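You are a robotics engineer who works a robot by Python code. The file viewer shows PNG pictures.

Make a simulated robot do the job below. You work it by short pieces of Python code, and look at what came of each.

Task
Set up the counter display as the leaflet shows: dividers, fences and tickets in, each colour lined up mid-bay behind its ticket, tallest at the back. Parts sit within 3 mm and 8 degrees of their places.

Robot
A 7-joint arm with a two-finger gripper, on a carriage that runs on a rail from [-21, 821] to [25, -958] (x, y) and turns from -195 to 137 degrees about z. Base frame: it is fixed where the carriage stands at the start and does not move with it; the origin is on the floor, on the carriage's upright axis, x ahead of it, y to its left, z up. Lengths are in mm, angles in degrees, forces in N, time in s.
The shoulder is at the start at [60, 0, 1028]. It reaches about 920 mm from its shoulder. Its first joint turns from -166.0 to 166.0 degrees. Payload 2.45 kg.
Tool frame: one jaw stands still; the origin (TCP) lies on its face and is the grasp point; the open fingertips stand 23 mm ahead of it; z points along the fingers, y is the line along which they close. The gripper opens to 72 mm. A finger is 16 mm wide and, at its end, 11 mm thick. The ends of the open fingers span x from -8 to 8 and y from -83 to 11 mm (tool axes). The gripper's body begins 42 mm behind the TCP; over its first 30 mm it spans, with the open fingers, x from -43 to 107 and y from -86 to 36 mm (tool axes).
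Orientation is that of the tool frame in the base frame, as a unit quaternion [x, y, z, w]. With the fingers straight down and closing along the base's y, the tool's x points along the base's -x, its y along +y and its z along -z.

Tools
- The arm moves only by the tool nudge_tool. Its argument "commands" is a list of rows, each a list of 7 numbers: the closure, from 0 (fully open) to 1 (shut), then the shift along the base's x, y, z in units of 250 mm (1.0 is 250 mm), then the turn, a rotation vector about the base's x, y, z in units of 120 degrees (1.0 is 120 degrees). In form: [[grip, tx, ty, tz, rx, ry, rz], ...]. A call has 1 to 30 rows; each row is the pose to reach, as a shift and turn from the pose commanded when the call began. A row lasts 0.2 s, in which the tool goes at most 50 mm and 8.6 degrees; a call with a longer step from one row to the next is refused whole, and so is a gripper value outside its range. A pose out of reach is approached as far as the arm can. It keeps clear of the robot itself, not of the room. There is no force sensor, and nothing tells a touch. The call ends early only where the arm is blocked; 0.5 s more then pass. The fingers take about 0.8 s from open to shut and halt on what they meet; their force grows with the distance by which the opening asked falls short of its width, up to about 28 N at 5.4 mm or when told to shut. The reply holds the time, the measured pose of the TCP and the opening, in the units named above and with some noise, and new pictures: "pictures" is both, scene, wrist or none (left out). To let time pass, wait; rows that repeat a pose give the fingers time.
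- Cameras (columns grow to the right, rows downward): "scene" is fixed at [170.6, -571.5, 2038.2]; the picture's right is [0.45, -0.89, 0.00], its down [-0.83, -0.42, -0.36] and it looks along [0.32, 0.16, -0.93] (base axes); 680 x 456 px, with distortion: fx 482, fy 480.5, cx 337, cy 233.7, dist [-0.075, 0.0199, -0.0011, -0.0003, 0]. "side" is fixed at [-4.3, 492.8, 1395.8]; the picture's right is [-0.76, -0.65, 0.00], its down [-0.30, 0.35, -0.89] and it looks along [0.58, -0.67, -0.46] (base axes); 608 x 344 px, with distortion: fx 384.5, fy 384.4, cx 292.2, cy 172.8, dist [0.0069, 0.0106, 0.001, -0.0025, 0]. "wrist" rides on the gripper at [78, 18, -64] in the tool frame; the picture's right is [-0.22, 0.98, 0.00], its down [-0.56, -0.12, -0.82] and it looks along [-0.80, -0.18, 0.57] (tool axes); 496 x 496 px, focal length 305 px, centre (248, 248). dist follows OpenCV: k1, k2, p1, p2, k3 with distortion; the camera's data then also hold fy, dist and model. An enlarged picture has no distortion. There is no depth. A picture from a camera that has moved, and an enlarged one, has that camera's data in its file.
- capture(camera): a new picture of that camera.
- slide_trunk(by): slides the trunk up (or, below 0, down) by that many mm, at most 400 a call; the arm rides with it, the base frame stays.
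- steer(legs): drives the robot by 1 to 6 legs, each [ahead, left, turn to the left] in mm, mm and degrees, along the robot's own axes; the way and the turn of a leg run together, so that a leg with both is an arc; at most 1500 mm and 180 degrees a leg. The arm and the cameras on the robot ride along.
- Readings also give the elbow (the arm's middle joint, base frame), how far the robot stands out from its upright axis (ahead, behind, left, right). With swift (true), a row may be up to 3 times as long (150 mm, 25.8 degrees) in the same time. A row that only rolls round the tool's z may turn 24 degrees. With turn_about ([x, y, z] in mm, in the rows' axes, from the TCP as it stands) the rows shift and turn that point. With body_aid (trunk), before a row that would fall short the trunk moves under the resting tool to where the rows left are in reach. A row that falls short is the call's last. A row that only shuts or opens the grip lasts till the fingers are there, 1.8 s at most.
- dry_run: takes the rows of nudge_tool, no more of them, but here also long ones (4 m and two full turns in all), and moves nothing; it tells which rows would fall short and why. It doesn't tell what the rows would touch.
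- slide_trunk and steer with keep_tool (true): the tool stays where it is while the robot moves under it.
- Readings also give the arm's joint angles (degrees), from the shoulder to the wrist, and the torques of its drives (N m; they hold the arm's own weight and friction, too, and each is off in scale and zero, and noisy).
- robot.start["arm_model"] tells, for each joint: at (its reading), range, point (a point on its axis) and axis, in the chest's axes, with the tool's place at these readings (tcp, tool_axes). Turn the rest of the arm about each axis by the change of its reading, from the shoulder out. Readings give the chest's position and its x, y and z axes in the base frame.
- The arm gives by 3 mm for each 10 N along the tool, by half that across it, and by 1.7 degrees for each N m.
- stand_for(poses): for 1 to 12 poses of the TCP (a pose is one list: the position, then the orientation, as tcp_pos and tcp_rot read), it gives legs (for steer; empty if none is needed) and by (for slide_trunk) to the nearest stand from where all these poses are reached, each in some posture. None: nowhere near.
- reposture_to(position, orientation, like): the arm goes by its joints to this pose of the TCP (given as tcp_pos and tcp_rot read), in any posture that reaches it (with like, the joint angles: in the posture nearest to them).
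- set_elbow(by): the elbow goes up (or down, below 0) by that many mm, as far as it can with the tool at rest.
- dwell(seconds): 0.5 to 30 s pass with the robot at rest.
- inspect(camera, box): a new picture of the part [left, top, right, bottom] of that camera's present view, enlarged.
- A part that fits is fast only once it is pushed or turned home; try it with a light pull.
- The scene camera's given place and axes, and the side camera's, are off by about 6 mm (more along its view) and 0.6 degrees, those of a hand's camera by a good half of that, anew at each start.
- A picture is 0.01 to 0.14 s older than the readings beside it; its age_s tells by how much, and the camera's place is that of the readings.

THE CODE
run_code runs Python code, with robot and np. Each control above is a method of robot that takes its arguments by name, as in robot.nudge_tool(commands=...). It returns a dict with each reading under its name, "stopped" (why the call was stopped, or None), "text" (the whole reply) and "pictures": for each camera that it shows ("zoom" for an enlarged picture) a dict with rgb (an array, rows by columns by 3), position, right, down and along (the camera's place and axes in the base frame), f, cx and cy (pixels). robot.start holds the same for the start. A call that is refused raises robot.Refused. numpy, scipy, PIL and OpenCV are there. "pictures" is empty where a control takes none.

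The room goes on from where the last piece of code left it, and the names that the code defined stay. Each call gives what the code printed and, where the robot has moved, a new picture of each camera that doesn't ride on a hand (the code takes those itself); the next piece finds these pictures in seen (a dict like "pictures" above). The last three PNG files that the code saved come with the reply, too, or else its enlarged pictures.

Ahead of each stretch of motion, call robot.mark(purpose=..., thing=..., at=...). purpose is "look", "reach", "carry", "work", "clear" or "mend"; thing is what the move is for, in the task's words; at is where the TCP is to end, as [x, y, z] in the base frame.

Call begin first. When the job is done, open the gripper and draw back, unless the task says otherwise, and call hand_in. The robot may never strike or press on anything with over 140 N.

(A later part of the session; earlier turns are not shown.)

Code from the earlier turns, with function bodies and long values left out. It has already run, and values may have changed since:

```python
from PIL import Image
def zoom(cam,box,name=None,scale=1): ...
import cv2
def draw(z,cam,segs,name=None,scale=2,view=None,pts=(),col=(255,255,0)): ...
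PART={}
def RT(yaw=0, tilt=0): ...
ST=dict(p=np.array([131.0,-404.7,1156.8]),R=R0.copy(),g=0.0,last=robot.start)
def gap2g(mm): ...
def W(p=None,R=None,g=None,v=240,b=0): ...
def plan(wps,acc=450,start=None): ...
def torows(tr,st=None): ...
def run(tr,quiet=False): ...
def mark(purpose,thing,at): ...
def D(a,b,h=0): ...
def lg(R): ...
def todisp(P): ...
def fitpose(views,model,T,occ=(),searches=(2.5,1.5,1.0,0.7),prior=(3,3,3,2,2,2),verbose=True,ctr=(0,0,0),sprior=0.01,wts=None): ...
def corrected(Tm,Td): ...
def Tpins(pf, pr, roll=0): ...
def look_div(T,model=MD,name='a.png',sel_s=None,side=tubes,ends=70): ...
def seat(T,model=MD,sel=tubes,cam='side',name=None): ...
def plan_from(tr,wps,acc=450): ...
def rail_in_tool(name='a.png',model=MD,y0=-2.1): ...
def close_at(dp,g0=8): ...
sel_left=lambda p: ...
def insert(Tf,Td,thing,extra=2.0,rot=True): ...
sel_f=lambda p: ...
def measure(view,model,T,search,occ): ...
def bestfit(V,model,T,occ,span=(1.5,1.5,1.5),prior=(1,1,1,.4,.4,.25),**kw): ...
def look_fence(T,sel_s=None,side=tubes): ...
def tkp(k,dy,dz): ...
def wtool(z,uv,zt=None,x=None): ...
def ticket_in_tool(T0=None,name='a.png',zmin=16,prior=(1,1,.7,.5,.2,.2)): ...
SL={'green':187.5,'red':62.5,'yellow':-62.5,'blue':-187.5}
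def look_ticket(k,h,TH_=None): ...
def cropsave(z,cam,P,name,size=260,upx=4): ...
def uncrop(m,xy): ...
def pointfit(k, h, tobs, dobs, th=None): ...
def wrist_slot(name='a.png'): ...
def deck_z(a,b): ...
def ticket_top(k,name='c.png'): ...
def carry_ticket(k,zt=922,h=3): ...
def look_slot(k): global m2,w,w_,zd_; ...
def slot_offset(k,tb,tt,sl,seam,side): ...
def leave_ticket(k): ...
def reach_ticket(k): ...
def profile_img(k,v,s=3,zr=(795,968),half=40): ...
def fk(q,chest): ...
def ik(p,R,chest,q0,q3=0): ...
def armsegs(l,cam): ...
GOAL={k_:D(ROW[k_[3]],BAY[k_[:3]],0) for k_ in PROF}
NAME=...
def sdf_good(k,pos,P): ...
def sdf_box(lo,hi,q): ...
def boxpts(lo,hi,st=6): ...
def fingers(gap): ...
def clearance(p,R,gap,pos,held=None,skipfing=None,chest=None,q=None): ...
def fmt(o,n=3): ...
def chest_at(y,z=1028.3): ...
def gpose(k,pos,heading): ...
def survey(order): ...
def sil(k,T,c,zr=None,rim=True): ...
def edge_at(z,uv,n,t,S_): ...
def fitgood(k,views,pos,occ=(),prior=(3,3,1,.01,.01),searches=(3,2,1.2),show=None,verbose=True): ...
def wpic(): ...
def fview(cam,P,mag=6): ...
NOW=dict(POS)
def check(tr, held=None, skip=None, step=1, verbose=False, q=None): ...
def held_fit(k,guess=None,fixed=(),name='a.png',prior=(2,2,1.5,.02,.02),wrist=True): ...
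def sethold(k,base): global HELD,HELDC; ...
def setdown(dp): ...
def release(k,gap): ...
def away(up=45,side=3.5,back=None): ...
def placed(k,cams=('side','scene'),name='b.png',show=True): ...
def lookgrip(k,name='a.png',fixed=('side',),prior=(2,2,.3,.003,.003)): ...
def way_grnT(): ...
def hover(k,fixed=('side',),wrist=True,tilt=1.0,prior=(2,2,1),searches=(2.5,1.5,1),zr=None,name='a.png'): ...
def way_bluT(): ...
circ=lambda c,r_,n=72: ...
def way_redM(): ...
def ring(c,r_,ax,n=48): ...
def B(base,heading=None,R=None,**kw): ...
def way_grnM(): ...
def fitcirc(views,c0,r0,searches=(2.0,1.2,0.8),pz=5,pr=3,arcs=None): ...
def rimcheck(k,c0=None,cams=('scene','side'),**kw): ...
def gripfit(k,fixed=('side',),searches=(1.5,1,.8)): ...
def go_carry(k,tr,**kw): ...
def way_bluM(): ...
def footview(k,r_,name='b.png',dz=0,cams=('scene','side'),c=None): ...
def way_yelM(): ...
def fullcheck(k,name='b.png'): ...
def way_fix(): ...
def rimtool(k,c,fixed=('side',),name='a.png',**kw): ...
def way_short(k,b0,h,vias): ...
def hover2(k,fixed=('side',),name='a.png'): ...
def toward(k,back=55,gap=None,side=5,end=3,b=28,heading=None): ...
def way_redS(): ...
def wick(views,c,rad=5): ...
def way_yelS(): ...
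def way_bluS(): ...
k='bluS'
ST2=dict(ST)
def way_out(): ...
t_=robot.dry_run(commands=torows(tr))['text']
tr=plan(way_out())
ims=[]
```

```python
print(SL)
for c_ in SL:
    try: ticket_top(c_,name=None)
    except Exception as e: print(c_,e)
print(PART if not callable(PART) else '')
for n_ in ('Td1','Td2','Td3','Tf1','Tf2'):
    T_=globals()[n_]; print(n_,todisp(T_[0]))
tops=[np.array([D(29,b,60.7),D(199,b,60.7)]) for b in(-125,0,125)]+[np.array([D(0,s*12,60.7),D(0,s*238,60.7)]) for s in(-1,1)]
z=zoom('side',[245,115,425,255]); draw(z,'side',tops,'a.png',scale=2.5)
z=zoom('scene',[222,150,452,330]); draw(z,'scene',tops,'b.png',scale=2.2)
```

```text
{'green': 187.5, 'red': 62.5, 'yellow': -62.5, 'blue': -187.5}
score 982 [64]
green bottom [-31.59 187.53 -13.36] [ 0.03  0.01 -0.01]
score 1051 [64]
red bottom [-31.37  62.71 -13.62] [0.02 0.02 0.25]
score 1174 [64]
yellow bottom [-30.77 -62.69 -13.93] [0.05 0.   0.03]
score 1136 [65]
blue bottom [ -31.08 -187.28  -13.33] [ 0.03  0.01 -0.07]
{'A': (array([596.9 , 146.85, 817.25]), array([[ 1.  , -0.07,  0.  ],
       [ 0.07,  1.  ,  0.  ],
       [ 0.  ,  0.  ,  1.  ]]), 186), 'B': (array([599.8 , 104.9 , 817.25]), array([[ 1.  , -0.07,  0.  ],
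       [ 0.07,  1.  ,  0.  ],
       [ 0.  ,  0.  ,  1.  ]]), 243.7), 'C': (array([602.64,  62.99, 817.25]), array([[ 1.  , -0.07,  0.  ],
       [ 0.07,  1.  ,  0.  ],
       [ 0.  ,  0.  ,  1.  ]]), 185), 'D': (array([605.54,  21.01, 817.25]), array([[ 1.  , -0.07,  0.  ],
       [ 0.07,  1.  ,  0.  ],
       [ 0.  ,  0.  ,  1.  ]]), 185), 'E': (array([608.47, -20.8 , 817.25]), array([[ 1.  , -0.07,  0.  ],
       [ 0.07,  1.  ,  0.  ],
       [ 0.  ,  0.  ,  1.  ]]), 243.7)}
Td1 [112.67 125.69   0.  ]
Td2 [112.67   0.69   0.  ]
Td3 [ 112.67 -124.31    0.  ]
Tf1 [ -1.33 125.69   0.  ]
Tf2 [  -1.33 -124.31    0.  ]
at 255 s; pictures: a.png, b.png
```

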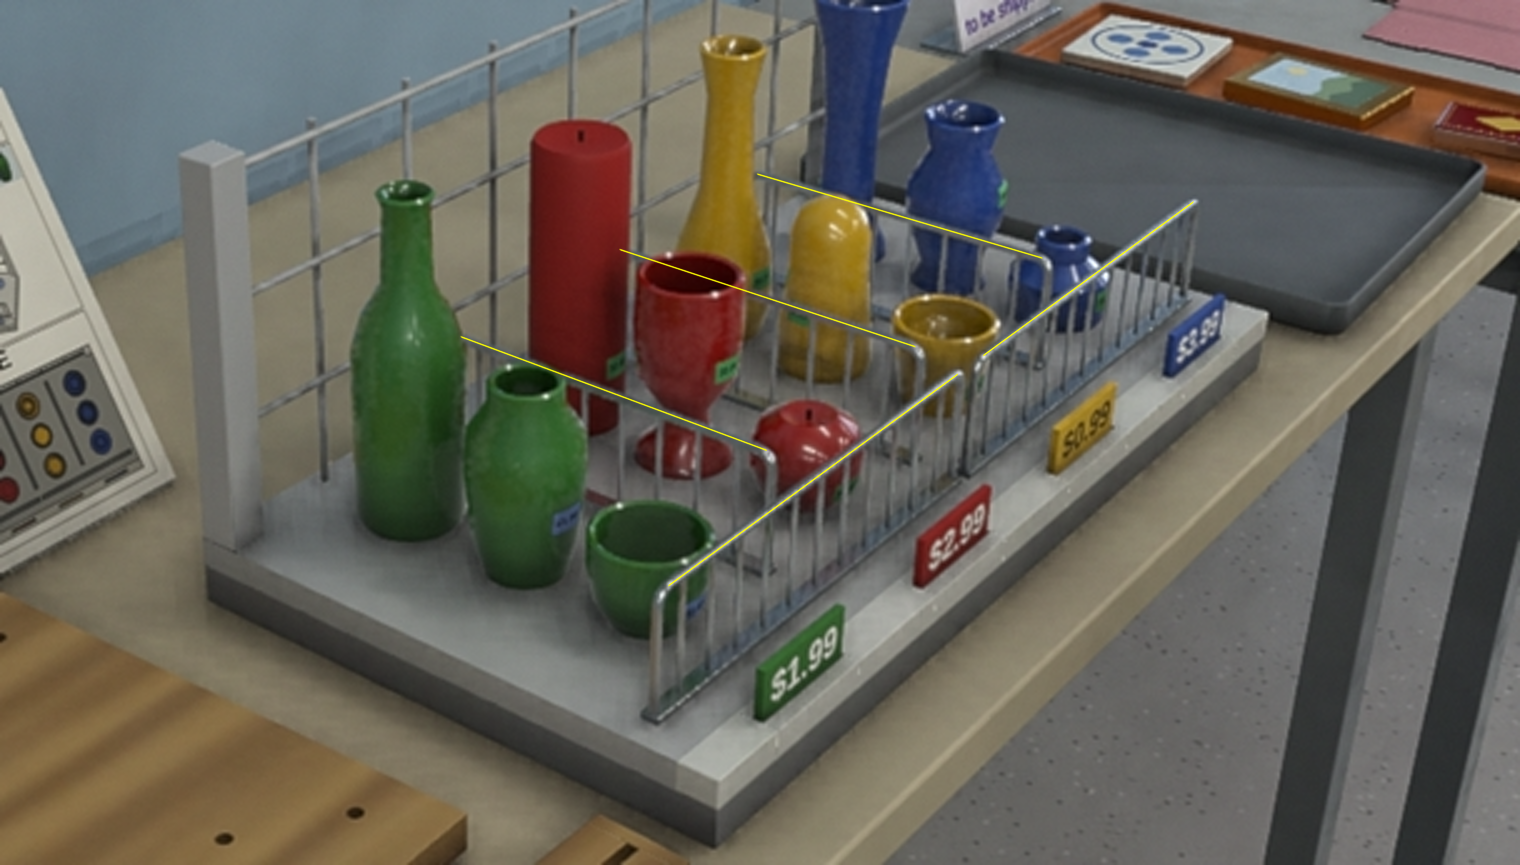

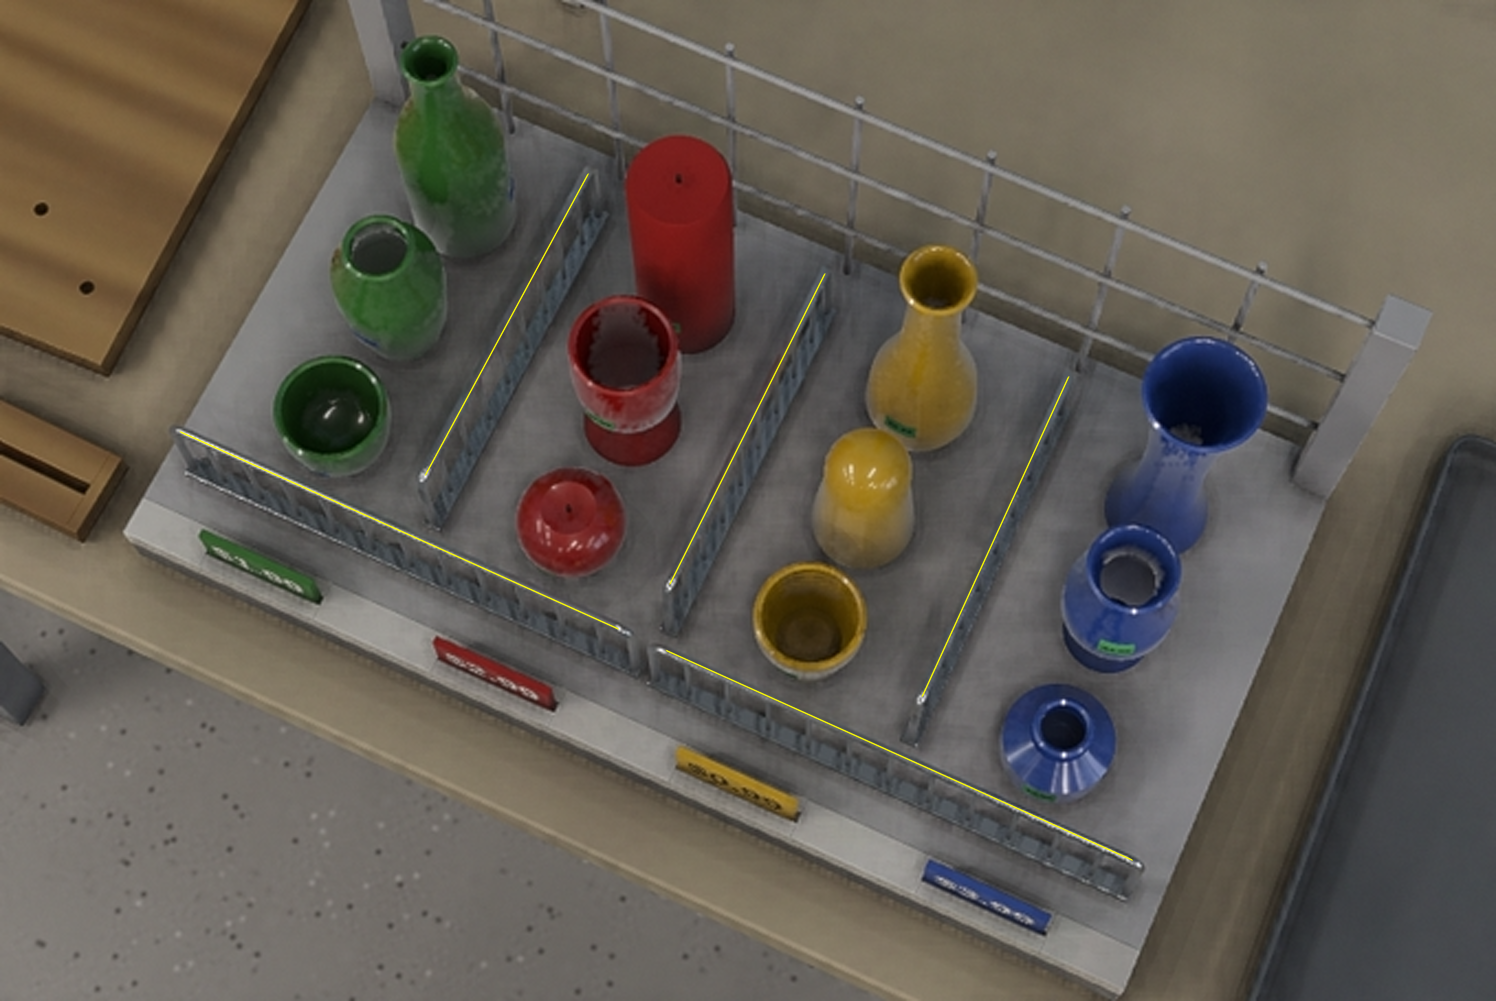

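Request:
hand_in()

```text
Handed in.
```

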